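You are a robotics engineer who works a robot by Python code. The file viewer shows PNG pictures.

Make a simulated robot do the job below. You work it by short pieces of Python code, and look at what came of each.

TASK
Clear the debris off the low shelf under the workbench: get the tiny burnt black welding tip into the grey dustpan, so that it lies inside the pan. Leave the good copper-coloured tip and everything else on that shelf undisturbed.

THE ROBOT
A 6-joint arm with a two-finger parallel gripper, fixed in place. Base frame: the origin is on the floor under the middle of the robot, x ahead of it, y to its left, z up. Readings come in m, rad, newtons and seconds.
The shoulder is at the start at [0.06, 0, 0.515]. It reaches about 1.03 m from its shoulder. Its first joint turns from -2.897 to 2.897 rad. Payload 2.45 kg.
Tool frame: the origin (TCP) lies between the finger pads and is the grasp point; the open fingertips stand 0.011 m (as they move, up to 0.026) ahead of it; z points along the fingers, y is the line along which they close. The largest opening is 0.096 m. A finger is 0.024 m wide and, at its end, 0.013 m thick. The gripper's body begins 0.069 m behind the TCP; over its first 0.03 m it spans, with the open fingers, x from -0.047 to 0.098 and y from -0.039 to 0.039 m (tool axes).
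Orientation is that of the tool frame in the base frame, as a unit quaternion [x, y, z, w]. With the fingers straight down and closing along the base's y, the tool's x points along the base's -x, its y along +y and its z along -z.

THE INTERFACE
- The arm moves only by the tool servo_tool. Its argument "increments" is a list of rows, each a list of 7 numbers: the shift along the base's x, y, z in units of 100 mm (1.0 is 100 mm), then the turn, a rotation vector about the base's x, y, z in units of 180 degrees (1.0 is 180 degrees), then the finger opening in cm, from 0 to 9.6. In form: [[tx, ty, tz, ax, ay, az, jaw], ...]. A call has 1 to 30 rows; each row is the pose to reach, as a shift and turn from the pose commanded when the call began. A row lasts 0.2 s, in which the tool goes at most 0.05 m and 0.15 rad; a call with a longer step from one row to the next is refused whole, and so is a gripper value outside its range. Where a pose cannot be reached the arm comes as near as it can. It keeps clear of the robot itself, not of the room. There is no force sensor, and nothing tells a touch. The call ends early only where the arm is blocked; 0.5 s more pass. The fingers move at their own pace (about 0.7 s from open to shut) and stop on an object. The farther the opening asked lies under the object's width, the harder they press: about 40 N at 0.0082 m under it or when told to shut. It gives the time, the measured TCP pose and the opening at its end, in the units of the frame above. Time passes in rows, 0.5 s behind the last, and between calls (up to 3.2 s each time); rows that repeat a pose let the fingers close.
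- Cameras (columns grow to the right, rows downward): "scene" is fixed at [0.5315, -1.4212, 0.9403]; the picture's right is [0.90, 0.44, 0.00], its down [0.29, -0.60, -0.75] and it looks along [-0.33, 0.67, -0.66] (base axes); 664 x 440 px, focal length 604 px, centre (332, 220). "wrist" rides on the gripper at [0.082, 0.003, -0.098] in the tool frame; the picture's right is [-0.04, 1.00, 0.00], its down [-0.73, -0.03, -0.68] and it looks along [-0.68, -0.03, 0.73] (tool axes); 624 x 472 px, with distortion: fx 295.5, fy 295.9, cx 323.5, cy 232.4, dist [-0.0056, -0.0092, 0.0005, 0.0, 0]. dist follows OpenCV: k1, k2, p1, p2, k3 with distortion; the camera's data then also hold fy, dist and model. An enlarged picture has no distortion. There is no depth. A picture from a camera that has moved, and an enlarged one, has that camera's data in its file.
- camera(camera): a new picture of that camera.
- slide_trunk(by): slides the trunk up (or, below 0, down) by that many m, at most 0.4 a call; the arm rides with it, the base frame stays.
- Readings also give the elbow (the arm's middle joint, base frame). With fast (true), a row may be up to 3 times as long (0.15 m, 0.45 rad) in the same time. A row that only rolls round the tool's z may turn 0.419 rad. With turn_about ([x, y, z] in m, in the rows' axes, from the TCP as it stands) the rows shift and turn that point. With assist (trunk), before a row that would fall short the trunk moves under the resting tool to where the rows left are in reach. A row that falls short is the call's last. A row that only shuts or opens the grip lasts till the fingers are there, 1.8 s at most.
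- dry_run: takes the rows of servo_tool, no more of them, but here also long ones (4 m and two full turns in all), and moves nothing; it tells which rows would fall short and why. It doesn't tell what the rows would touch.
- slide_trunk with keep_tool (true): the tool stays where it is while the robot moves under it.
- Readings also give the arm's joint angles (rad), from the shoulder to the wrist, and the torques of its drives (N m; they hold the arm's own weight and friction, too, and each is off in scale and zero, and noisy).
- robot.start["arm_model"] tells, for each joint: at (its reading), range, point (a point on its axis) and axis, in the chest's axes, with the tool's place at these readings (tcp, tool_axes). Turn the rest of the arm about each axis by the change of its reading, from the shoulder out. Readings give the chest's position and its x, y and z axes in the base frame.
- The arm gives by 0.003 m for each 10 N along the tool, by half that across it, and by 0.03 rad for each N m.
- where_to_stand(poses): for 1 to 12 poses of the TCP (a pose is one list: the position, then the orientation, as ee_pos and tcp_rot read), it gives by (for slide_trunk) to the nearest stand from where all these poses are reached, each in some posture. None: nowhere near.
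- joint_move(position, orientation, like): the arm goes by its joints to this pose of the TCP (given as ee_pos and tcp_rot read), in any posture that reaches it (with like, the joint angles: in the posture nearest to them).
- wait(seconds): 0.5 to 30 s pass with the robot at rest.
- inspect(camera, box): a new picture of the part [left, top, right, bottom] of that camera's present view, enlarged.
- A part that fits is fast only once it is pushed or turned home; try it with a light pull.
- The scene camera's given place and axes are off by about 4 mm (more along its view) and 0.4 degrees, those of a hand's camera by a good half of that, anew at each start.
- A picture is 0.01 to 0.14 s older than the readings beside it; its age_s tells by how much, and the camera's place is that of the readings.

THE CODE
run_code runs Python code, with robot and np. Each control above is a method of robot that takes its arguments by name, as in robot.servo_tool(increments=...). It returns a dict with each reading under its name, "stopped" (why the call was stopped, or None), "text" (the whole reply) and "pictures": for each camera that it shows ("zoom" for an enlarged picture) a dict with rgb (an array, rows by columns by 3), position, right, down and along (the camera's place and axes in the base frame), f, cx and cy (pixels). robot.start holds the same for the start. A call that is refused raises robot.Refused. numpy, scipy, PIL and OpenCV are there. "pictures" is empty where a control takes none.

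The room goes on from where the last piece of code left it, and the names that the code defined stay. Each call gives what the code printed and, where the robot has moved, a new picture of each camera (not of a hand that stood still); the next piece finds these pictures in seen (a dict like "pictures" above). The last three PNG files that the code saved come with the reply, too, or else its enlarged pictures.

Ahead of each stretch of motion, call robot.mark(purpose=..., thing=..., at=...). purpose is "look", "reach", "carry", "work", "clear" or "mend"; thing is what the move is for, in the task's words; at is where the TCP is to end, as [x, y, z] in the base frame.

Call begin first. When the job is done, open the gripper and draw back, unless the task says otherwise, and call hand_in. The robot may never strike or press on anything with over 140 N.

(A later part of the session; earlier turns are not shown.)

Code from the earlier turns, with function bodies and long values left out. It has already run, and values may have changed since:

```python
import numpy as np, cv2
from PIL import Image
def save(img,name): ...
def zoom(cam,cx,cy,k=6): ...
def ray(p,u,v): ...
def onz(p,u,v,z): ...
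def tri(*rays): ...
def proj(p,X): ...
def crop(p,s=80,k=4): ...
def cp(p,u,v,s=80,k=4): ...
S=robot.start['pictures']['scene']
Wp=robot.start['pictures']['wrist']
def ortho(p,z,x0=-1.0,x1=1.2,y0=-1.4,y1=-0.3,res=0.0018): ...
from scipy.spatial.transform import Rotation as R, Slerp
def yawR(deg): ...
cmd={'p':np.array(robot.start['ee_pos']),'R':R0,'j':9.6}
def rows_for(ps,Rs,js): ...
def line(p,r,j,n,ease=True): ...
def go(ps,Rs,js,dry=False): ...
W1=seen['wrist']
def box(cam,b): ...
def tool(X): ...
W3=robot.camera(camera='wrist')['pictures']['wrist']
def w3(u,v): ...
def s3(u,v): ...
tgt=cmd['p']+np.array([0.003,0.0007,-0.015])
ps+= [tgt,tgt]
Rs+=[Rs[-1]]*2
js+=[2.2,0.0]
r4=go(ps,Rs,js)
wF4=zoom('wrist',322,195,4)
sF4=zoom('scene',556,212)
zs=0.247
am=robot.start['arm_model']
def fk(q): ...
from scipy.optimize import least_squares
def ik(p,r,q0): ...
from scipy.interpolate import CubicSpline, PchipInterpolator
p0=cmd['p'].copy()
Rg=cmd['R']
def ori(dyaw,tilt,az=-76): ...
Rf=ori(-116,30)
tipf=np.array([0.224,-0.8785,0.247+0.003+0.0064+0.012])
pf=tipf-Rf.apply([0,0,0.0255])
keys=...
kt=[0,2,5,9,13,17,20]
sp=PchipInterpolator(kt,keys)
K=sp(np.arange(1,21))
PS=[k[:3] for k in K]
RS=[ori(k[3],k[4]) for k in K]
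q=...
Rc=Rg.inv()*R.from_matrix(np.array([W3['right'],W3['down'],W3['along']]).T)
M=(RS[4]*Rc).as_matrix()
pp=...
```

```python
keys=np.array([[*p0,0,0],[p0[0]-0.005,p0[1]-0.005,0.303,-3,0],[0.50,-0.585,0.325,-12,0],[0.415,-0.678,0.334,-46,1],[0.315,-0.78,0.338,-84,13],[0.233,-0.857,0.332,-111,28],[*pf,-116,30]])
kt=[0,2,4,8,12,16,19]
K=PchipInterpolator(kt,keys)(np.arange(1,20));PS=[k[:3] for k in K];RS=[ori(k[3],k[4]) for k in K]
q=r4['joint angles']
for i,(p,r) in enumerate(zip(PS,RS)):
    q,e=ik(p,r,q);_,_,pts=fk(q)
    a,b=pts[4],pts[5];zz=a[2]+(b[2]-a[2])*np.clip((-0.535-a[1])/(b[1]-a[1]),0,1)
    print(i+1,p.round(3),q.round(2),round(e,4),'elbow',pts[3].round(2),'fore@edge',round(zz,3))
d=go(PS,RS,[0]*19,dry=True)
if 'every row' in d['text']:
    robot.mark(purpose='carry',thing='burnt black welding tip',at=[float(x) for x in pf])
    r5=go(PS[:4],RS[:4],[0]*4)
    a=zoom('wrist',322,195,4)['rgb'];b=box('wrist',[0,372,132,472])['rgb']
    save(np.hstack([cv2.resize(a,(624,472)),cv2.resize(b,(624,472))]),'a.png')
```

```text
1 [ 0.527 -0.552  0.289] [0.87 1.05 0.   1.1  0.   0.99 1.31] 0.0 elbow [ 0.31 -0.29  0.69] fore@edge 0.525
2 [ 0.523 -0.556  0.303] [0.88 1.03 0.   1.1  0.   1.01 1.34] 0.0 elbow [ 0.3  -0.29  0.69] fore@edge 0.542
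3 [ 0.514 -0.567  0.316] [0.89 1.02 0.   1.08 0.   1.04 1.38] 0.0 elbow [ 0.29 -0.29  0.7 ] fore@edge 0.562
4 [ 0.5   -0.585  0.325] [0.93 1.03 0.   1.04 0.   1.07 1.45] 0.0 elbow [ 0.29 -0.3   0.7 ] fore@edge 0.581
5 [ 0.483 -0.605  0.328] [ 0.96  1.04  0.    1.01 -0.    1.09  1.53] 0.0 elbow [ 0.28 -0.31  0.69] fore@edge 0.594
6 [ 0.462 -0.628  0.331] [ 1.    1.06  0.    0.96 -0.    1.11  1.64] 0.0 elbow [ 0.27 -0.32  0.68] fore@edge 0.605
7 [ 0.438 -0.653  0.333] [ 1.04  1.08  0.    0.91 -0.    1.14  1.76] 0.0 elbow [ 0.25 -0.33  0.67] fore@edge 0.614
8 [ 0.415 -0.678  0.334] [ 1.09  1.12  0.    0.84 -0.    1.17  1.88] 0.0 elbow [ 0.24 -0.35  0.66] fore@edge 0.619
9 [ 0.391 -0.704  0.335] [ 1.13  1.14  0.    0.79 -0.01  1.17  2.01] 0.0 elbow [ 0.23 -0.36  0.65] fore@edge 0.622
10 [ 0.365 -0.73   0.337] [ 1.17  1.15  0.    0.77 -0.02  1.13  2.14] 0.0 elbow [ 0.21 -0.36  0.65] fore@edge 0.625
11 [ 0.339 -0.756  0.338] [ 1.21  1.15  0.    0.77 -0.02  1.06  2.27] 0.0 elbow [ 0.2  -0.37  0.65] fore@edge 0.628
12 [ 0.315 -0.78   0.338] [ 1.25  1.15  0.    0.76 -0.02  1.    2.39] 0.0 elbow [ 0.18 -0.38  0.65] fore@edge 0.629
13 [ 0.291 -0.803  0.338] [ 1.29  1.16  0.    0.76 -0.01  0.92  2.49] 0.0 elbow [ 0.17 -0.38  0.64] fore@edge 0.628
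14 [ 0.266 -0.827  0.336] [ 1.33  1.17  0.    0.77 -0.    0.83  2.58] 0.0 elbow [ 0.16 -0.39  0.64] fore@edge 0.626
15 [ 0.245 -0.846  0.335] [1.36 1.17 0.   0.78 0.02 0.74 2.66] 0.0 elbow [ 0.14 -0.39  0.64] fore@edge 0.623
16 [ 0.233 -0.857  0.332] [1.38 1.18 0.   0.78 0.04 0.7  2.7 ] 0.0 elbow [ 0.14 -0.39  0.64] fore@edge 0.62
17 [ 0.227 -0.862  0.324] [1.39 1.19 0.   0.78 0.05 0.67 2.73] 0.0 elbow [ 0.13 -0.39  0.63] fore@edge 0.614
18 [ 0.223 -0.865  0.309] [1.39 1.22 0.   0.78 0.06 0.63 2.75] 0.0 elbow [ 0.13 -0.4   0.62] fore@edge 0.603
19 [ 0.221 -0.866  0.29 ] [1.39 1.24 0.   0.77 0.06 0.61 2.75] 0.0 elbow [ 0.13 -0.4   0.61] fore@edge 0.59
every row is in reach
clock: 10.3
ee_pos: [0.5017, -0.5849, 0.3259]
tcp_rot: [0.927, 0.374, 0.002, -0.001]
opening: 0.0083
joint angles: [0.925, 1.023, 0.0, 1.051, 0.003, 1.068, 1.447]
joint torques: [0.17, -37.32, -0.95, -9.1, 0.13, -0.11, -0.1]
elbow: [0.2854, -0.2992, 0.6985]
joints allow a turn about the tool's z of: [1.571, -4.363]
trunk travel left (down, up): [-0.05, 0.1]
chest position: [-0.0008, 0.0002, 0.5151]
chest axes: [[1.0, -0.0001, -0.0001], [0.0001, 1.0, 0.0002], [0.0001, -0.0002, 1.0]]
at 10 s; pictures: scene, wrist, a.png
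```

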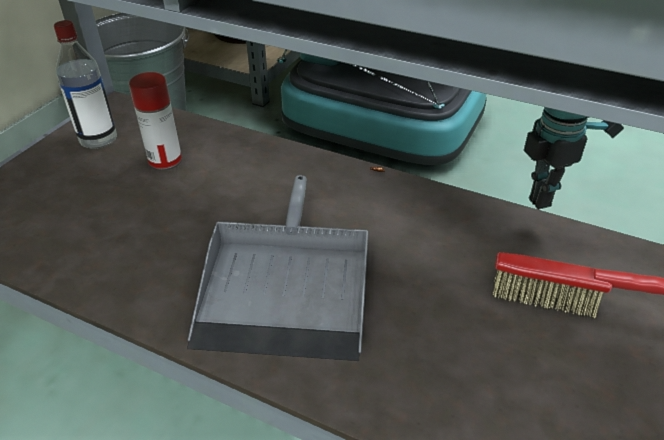

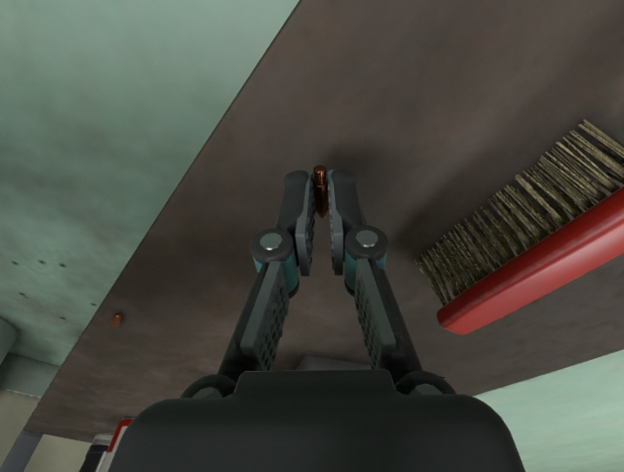

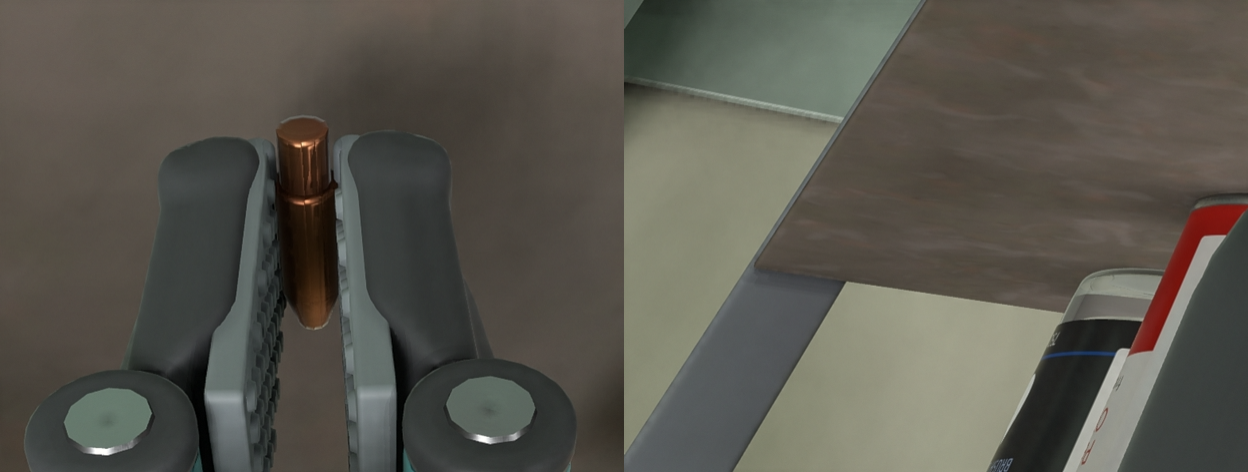

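```python
robot.mark(purpose='carry',thing='burnt black welding tip',at=[float(x) for x in pf])
r6=go(PS[4:],RS[4:],[0]*15)
W6=robot.camera(camera='wrist')['pictures']['wrist'];print(W6['position'])
s6=zoom('scene',310,255,4);w6=zoom('wrist',322,195,3)
Image.fromarray(cv2.resize(s6['rgb'],None,fx=2,fy=2,interpolation=cv2.INTER_CUBIC)).save('a.png')
Image.fromarray(cv2.resize(w6['rgb'],None,fx=2,fy=2,interpolation=cv2.INTER_CUBIC)).save('b.png')
```

```text
Traceback (most recent call last):
  File "code20", line 3, in <module>
    r6=go(PS[4:],RS[4:],[0]*15)
  File "code7", line 20, in go
    r=robot.servo_tool(increments=rows);print(r['text'])
Refused: row 3 steps farther than a row can; nothing moved
at 10 s; pictures: scene, wrist
```

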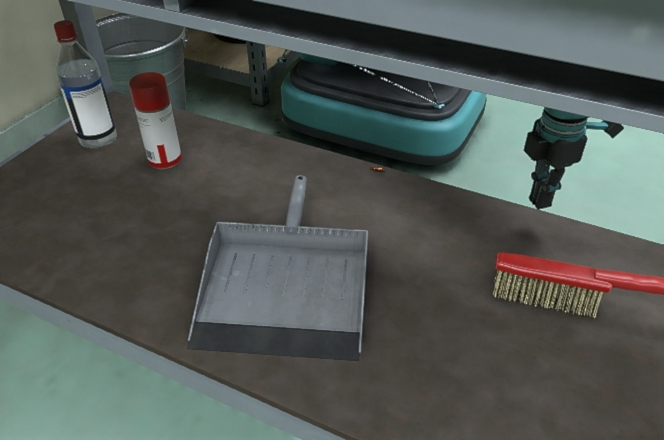

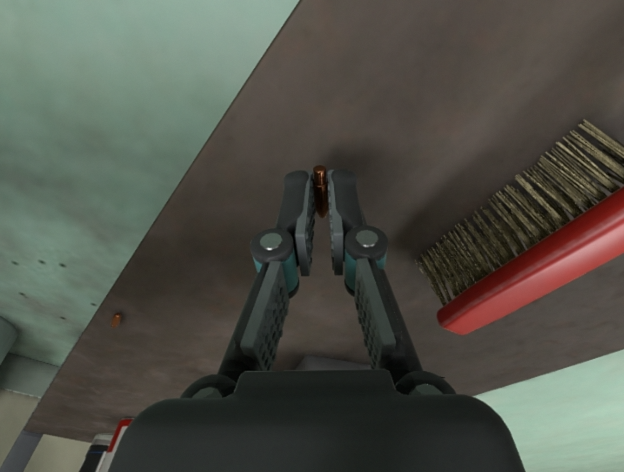

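```python
K=PchipInterpolator(kt,keys)(np.linspace(4,19,22)[1:]);PS=[k[:3] for k in K];RS=[ori(k[3],k[4]) for k in K]
print(max((b*a.inv()).magnitude() for a,b in zip([cmd['R']]+RS[:-1],RS)))
robot.mark(purpose='carry',thing='burnt black welding tip',at=[float(x) for x in pf])
r6=go(PS,RS,[0]*len(PS))
W6=robot.camera(camera='wrist')['pictures']['wrist'];print(W6['position'])
s6=zoom('scene',310,255,4);w6=zoom('wrist',322,195,3)
Image.fromarray(cv2.resize(s6['rgb'],None,fx=2,fy=2,interpolation=cv2.INTER_CUBIC)).save('a.png')
Image.fromarray(cv2.resize(w6['rgb'],None,fx=2,fy=2,interpolation=cv2.INTER_CUBIC)).save('b.png')
```

```text
0.13236418766732003
clock: 15.0
ee_pos: [0.2212, -0.8656, 0.2907]
tcp_rot: [0.838, -0.481, 0.179, 0.186]
opening: 0.0076
joint angles: [1.396, 1.244, 0.0, 0.768, 0.061, 0.607, 2.751]
joint torques: [-0.09, -39.95, -1.03, -10.38, 0.25, -0.93, -0.12]
elbow: [0.1308, -0.4003, 0.6066]
joints allow a turn about the tool's z of: [0.175, -5.76]
trunk travel left (down, up): [-0.05, 0.1]
chest position: [-0.0009, 0.0001, 0.5152]
chest axes: [[1.0, 0.0, 0.0], [0.0, 1.0, 0.0003], [0.0, -0.0003, 1.0]]
[ 0.2453 -0.884   0.4151]
at 15 s; pictures: scene, wrist, a.png, b.png
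```

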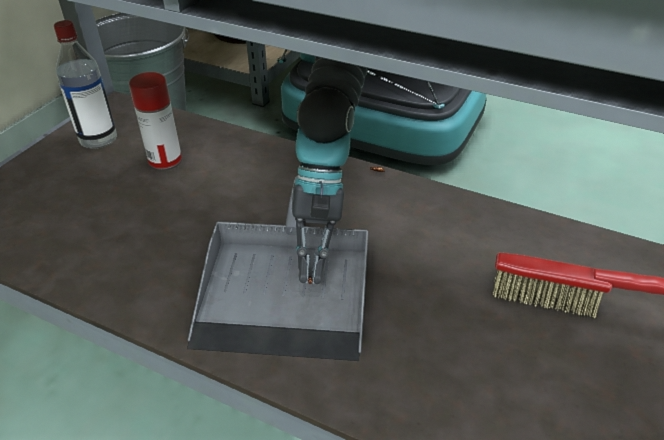

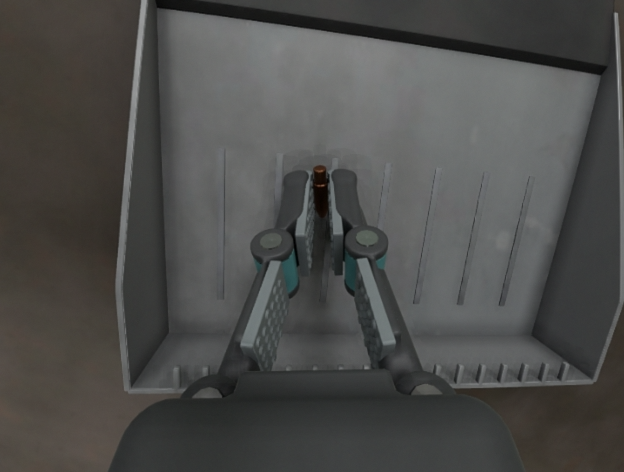

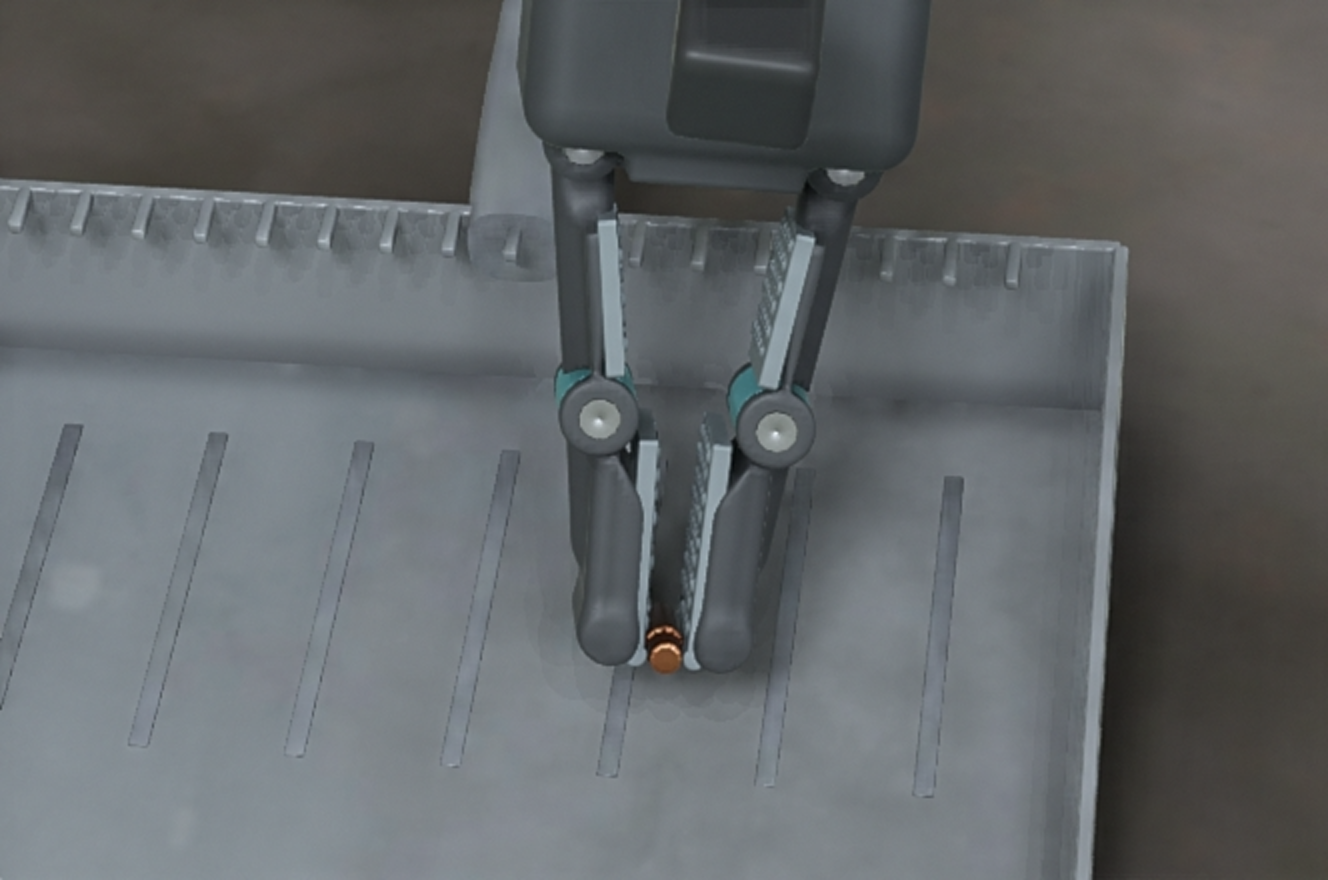

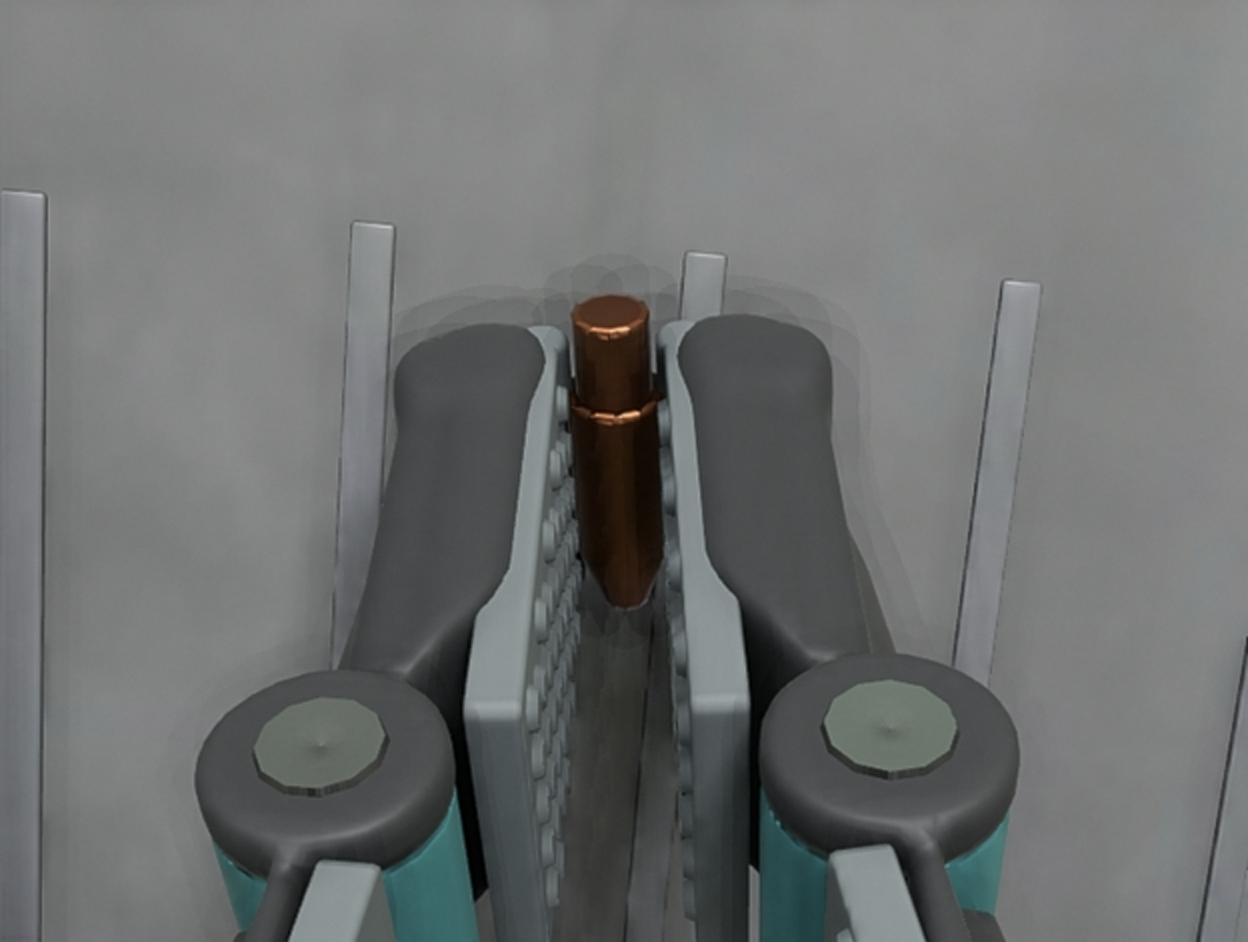

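```python
def h(p,u,v): return ray(p,(u+.5)/2-.5,(v+.5)/2-.5)
for n,w,s in (('rib',(26,191),(923,796)),('rib',(374,223),(765,785)),('rib',(706,254),(607,776)),('rib',(1021,281),(449,767)),('shank end',(611,312),(665,658))):
    X,e=tri(h(w6,*w),h(s6,*s));print(n,X.round(4),np.round(e,4))
Rn=R.from_quat(r6['tcp_rot']);tp=np.array(r6['ee_pos'])
for x in(-0.012,0.012):
    for y in (-0.015,0.015): print((tp+Rn.apply([x,y,0.025])).round(4))
print('body low corners',[(tp+Rn.apply([-0.047,y,-0.069])).round(3) for y in(-0.039,0.039)])
```

```text
rib [ 0.2803 -0.8749  0.2451] [0.0008 0.0008]
rib [ 0.2519 -0.8859  0.2454] [0.0013 0.0013]
rib [ 0.2235 -0.897   0.2457] [0.0019 0.0019]
rib [ 0.1954 -0.9083  0.2466] [0.0022 0.0022]
shank end [ 0.2319 -0.8875  0.2731] [0.0016 0.0016]
[ 0.2316 -0.8618  0.2612]
[ 0.2055 -0.8758  0.2654]
[ 0.243  -0.8795  0.2727]
[ 0.2168 -0.8936  0.2769]
body low corners [array([ 0.225, -0.779,  0.323]), array([ 0.157, -0.816,  0.333])]
at 15 s; pictures: none, as the robot has not moved
```

```python
tgt=cmd['p']+np.array([0,0,-0.011])
robot.mark(purpose='carry',thing='burnt black welding tip',at=[float(x) for x in tgt])
ps,Rs,js=line(tgt,cmd['R'],0,2)
ps+=[tgt,tgt];Rs+=[Rs[-1]]*2;js+=[0,2.2]
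r7=go(ps,Rs,js)
s7=zoom('scene',310,265,5);w7=zoom('wrist',322,195,3)
save(s7['rgb'],'a.png');save(w7['rgb'],'b.png')
```

```text
clock: 16.2
ee_pos: [0.2218, -0.8658, 0.281]
tcp_rot: [0.838, -0.481, 0.179, 0.186]
opening: 0.0218
joint angles: [1.395, 1.26, 0.0, 0.763, 0.061, 0.597, 2.751]
joint torques: [0.14, -37.71, -1.15, -9.67, 0.26, -0.5, -0.11]
elbow: [0.1333, -0.4022, 0.6047]
joints allow a turn about the tool's z of: [0.175, -5.76]
trunk travel left (down, up): [-0.05, 0.1]
chest position: [-0.0009, 0.0002, 0.5152]
chest axes: [[1.0, -0.0001, 0.0], [0.0001, 1.0, 0.0002], [0.0, -0.0002, 1.0]]
at 16 s; pictures: scene, wrist, a.png, b.png
```

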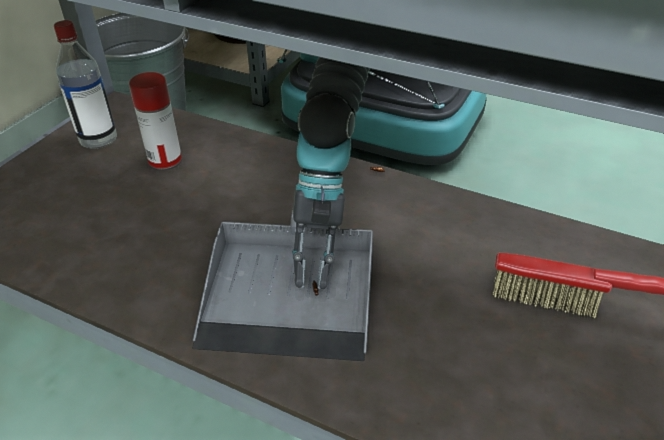

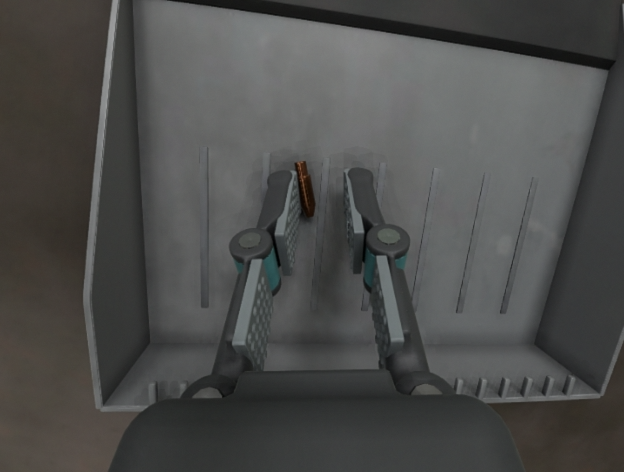

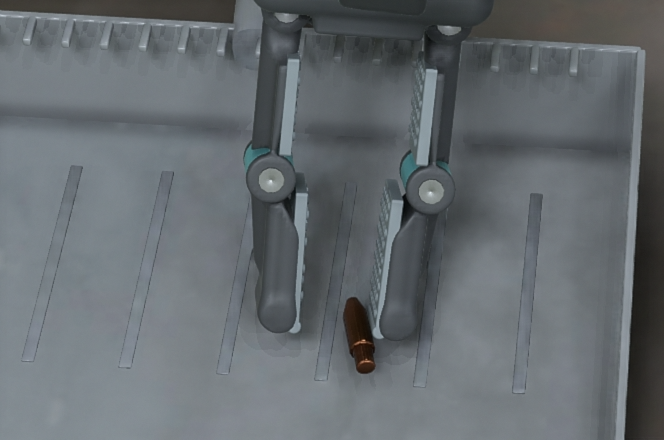

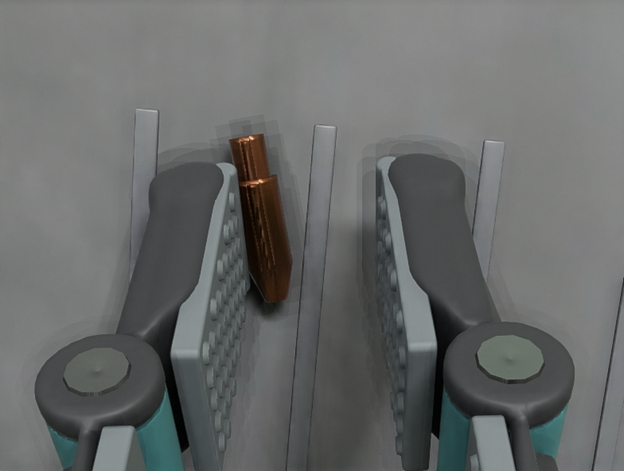

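```python
p=cmd['p'].copy()
keys=np.array([[*p,30,2.2],[p[0],p[1],0.305,30,2.2],[p[0],p[1]+0.02,0.335,32,3.0],[0.225,-0.75,0.342,38,6.5],[0.23,-0.64,0.35,38,9.6],[0.235,-0.56,0.37,36,9.6]])
kt=[0,2,4,7,10,13]
K=PchipInterpolator(kt,keys)(np.arange(1,14));PS=[k[:3] for k in K];RS=[ori(-116,k[3]) for k in K];JS=[min(9.6,k[4]) for k in K]
q=r7['joint angles'];mx=0
for i,(p,r) in enumerate(zip(PS,RS)):
    q,e=ik(p,r,q);_,_,pts=fk(q)
    a,b=pts[4],pts[5];zz=a[2]+(b[2]-a[2])*np.clip((-0.535-a[1])/(b[1]-a[1]),0,1);mx=max(mx,zz)
    print(i+1,p.round(3),q.round(2),round(e,4),'elbow',pts[3].round(2),'fore@edge',round(zz,3))
d=go(PS,RS,JS,dry=True)
```

```text
1 [ 0.221 -0.866  0.292] [1.39 1.24 0.   0.77 0.06 0.61 2.75] 0.0 elbow [ 0.13 -0.4   0.61] fore@edge 0.591
2 [ 0.221 -0.866  0.305] [1.39 1.22 0.   0.78 0.06 0.62 2.75] 0.0 elbow [ 0.13 -0.4   0.62] fore@edge 0.6
3 [ 0.221 -0.86   0.322] [1.39 1.17 0.   0.85 0.06 0.59 2.75] 0.0 elbow [ 0.13 -0.39  0.64] fore@edge 0.617
4 [ 0.221 -0.846  0.335] [1.39 1.09 0.   0.97 0.07 0.52 2.75] 0.0 elbow [ 0.13 -0.38  0.67] fore@edge 0.632
5 [ 0.222 -0.822  0.338] [1.38 1.01 0.   1.15 0.09 0.38 2.73] 0.0 elbow [ 0.13 -0.37  0.7 ] fore@edge 0.636
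6 [ 0.223 -0.787  0.34 ] [1.37 0.91 0.   1.36 0.13 0.22 2.7 ] 0.0 elbow [ 0.13 -0.35  0.74] fore@edge 0.625
7 [ 0.225 -0.75   0.342] [1.36 0.84 0.   1.53 0.18 0.11 2.65] 0.0 elbow [ 0.13 -0.33  0.76] fore@edge 0.604
8 [ 0.227 -0.713  0.344] [1.34 0.77 0.   1.67 0.26 0.04 2.58] 0.0 elbow [ 0.13 -0.31  0.79] fore@edge 0.575
9 [ 0.228 -0.675  0.347] [ 1.32  0.7   0.    1.8   0.04 -0.03  2.83] 0.0 elbow [ 0.13 -0.29  0.81] fore@edge 0.532
10 [ 0.23 -0.64  0.35] [ 1.31  0.64  0.    1.92  0.16 -0.08  2.72] 0.0 elbow [ 0.13 -0.27  0.82] fore@edge 0.525
11 [ 0.232 -0.61   0.355] [ 1.29  0.59  0.    2.    0.21 -0.11  2.68] 0.0 elbow [ 0.13 -0.25  0.84] fore@edge 0.53
12 [ 0.233 -0.584  0.362] [ 1.27  0.54  0.    2.07  0.29 -0.12  2.62] 0.0 elbow [ 0.13 -0.24  0.85] fore@edge 0.539
13 [ 0.235 -0.56   0.37 ] [ 1.25  0.49  0.    2.13  0.4  -0.12  2.53] 0.0 elbow [ 0.13 -0.22  0.86] fore@edge 0.549
every row is in reach
at 16 s; pictures: scene, wrist
```

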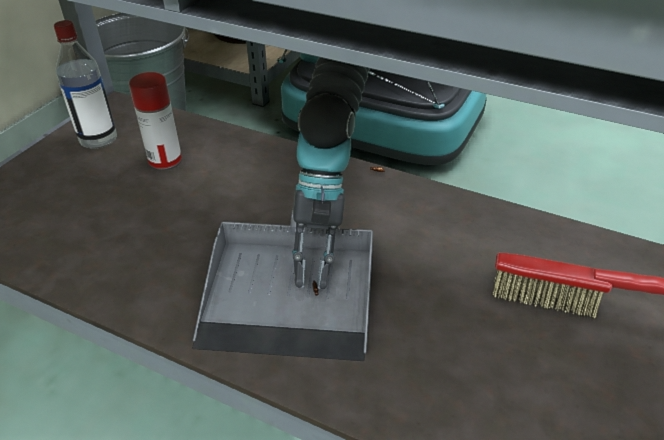

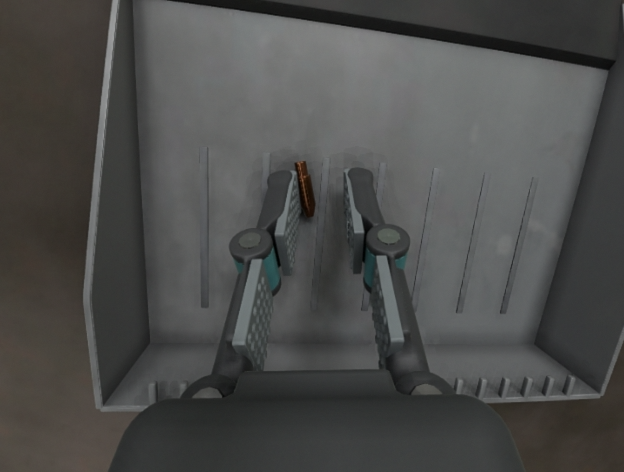

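```python
p=cmd['p'].copy()
keys=np.array([[*p,30,2.2],[p[0],p[1],0.305,30,2.2],[p[0],p[1]+0.015,0.335,30,3.0],[0.228,-0.76,0.341,31,6.5],[0.24,-0.66,0.343,22,9.6],[0.25,-0.58,0.355,14,9.6]])
K=PchipInterpolator(kt,keys)(np.arange(1,14));PS=[k[:3] for k in K];RS=[ori(-116,k[3]) for k in K];JS=[min(9.6,k[4]) for k in K]
q=r7['joint angles'];mx=0;m6=9
for i,(p,r) in enumerate(zip(PS,RS)):
    q,e=ik(p,r,q);_,_,pts=fk(q)
    a,b=pts[4],pts[5];zz=a[2]+(b[2]-a[2])*np.clip((-0.535-a[1])/(b[1]-a[1]),0,1);mx=max(mx,zz);m6=min(m6,q[5])
print(mx,m6)
if mx<0.645 and m6>0.15:
    robot.mark(purpose='clear',thing='grey dustpan',at=[0.25,-0.58,0.355])
    r8=go(PS,RS,JS)
    s8=zoom('scene',300,285,3);sA8=zoom('scene',377,169)
    save(s8['rgb'],'a.png');save(sA8['rgb'],'b.png')
```

```text
0.6398833479508304 0.3033668160355884
clock: 19.3
ee_pos: [0.2524, -0.5771, 0.3552]
tcp_rot: [0.859, -0.496, 0.087, 0.09]
opening: 0.096
joint angles: [1.243, 0.609, 0.0, 1.815, -0.044, 0.468, 2.983]
joint torques: [0.43, -28.1, -0.94, -8.04, 0.16, -0.4, -0.12]
elbow: [0.1449, -0.2567, 0.8326]
joints allow a turn about the tool's z of: [0.0, -5.934]
trunk travel left (down, up): [-0.05, 0.1]
chest position: [-0.0009, 0.0002, 0.5151]
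chest axes: [[1.0, 0.0, 0.0], [0.0, 1.0, 0.0002], [0.0, -0.0002, 1.0]]
at 19 s; pictures: scene, wrist, a.png, b.png
```

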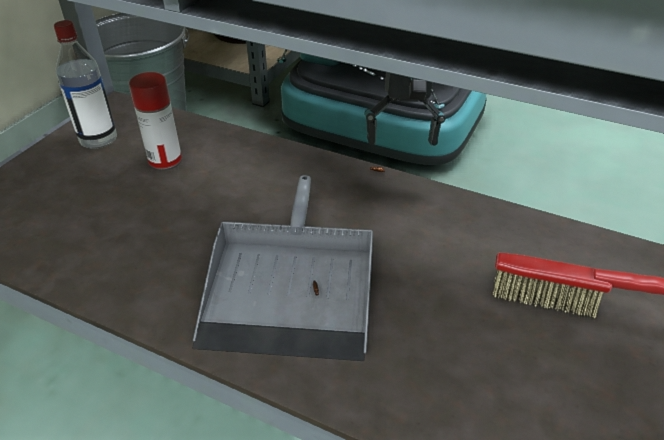

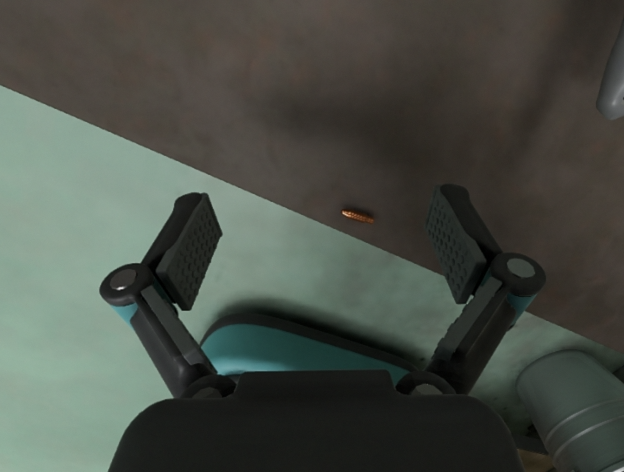

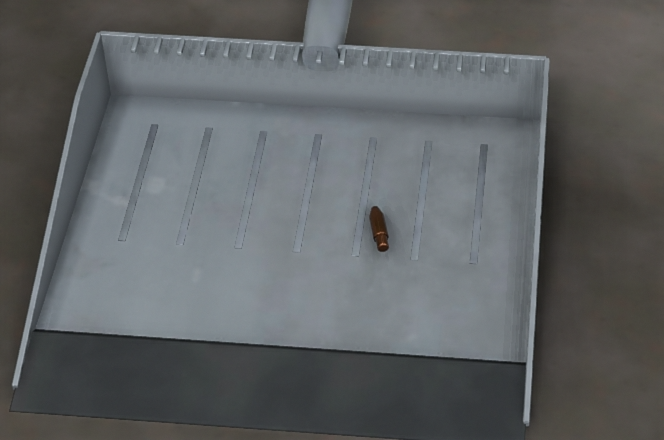

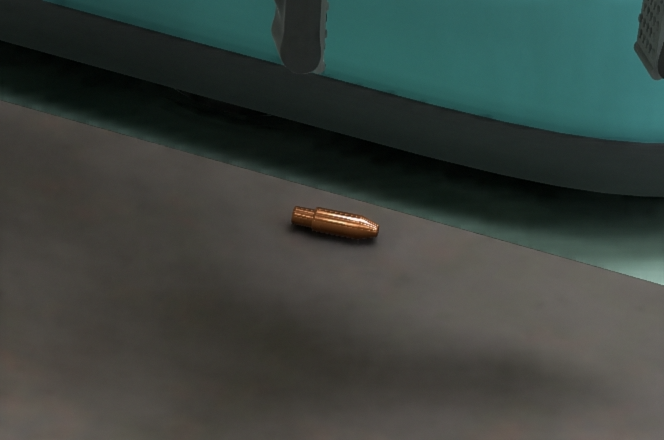

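Request:
hand_in()

```text
Handed in.
```

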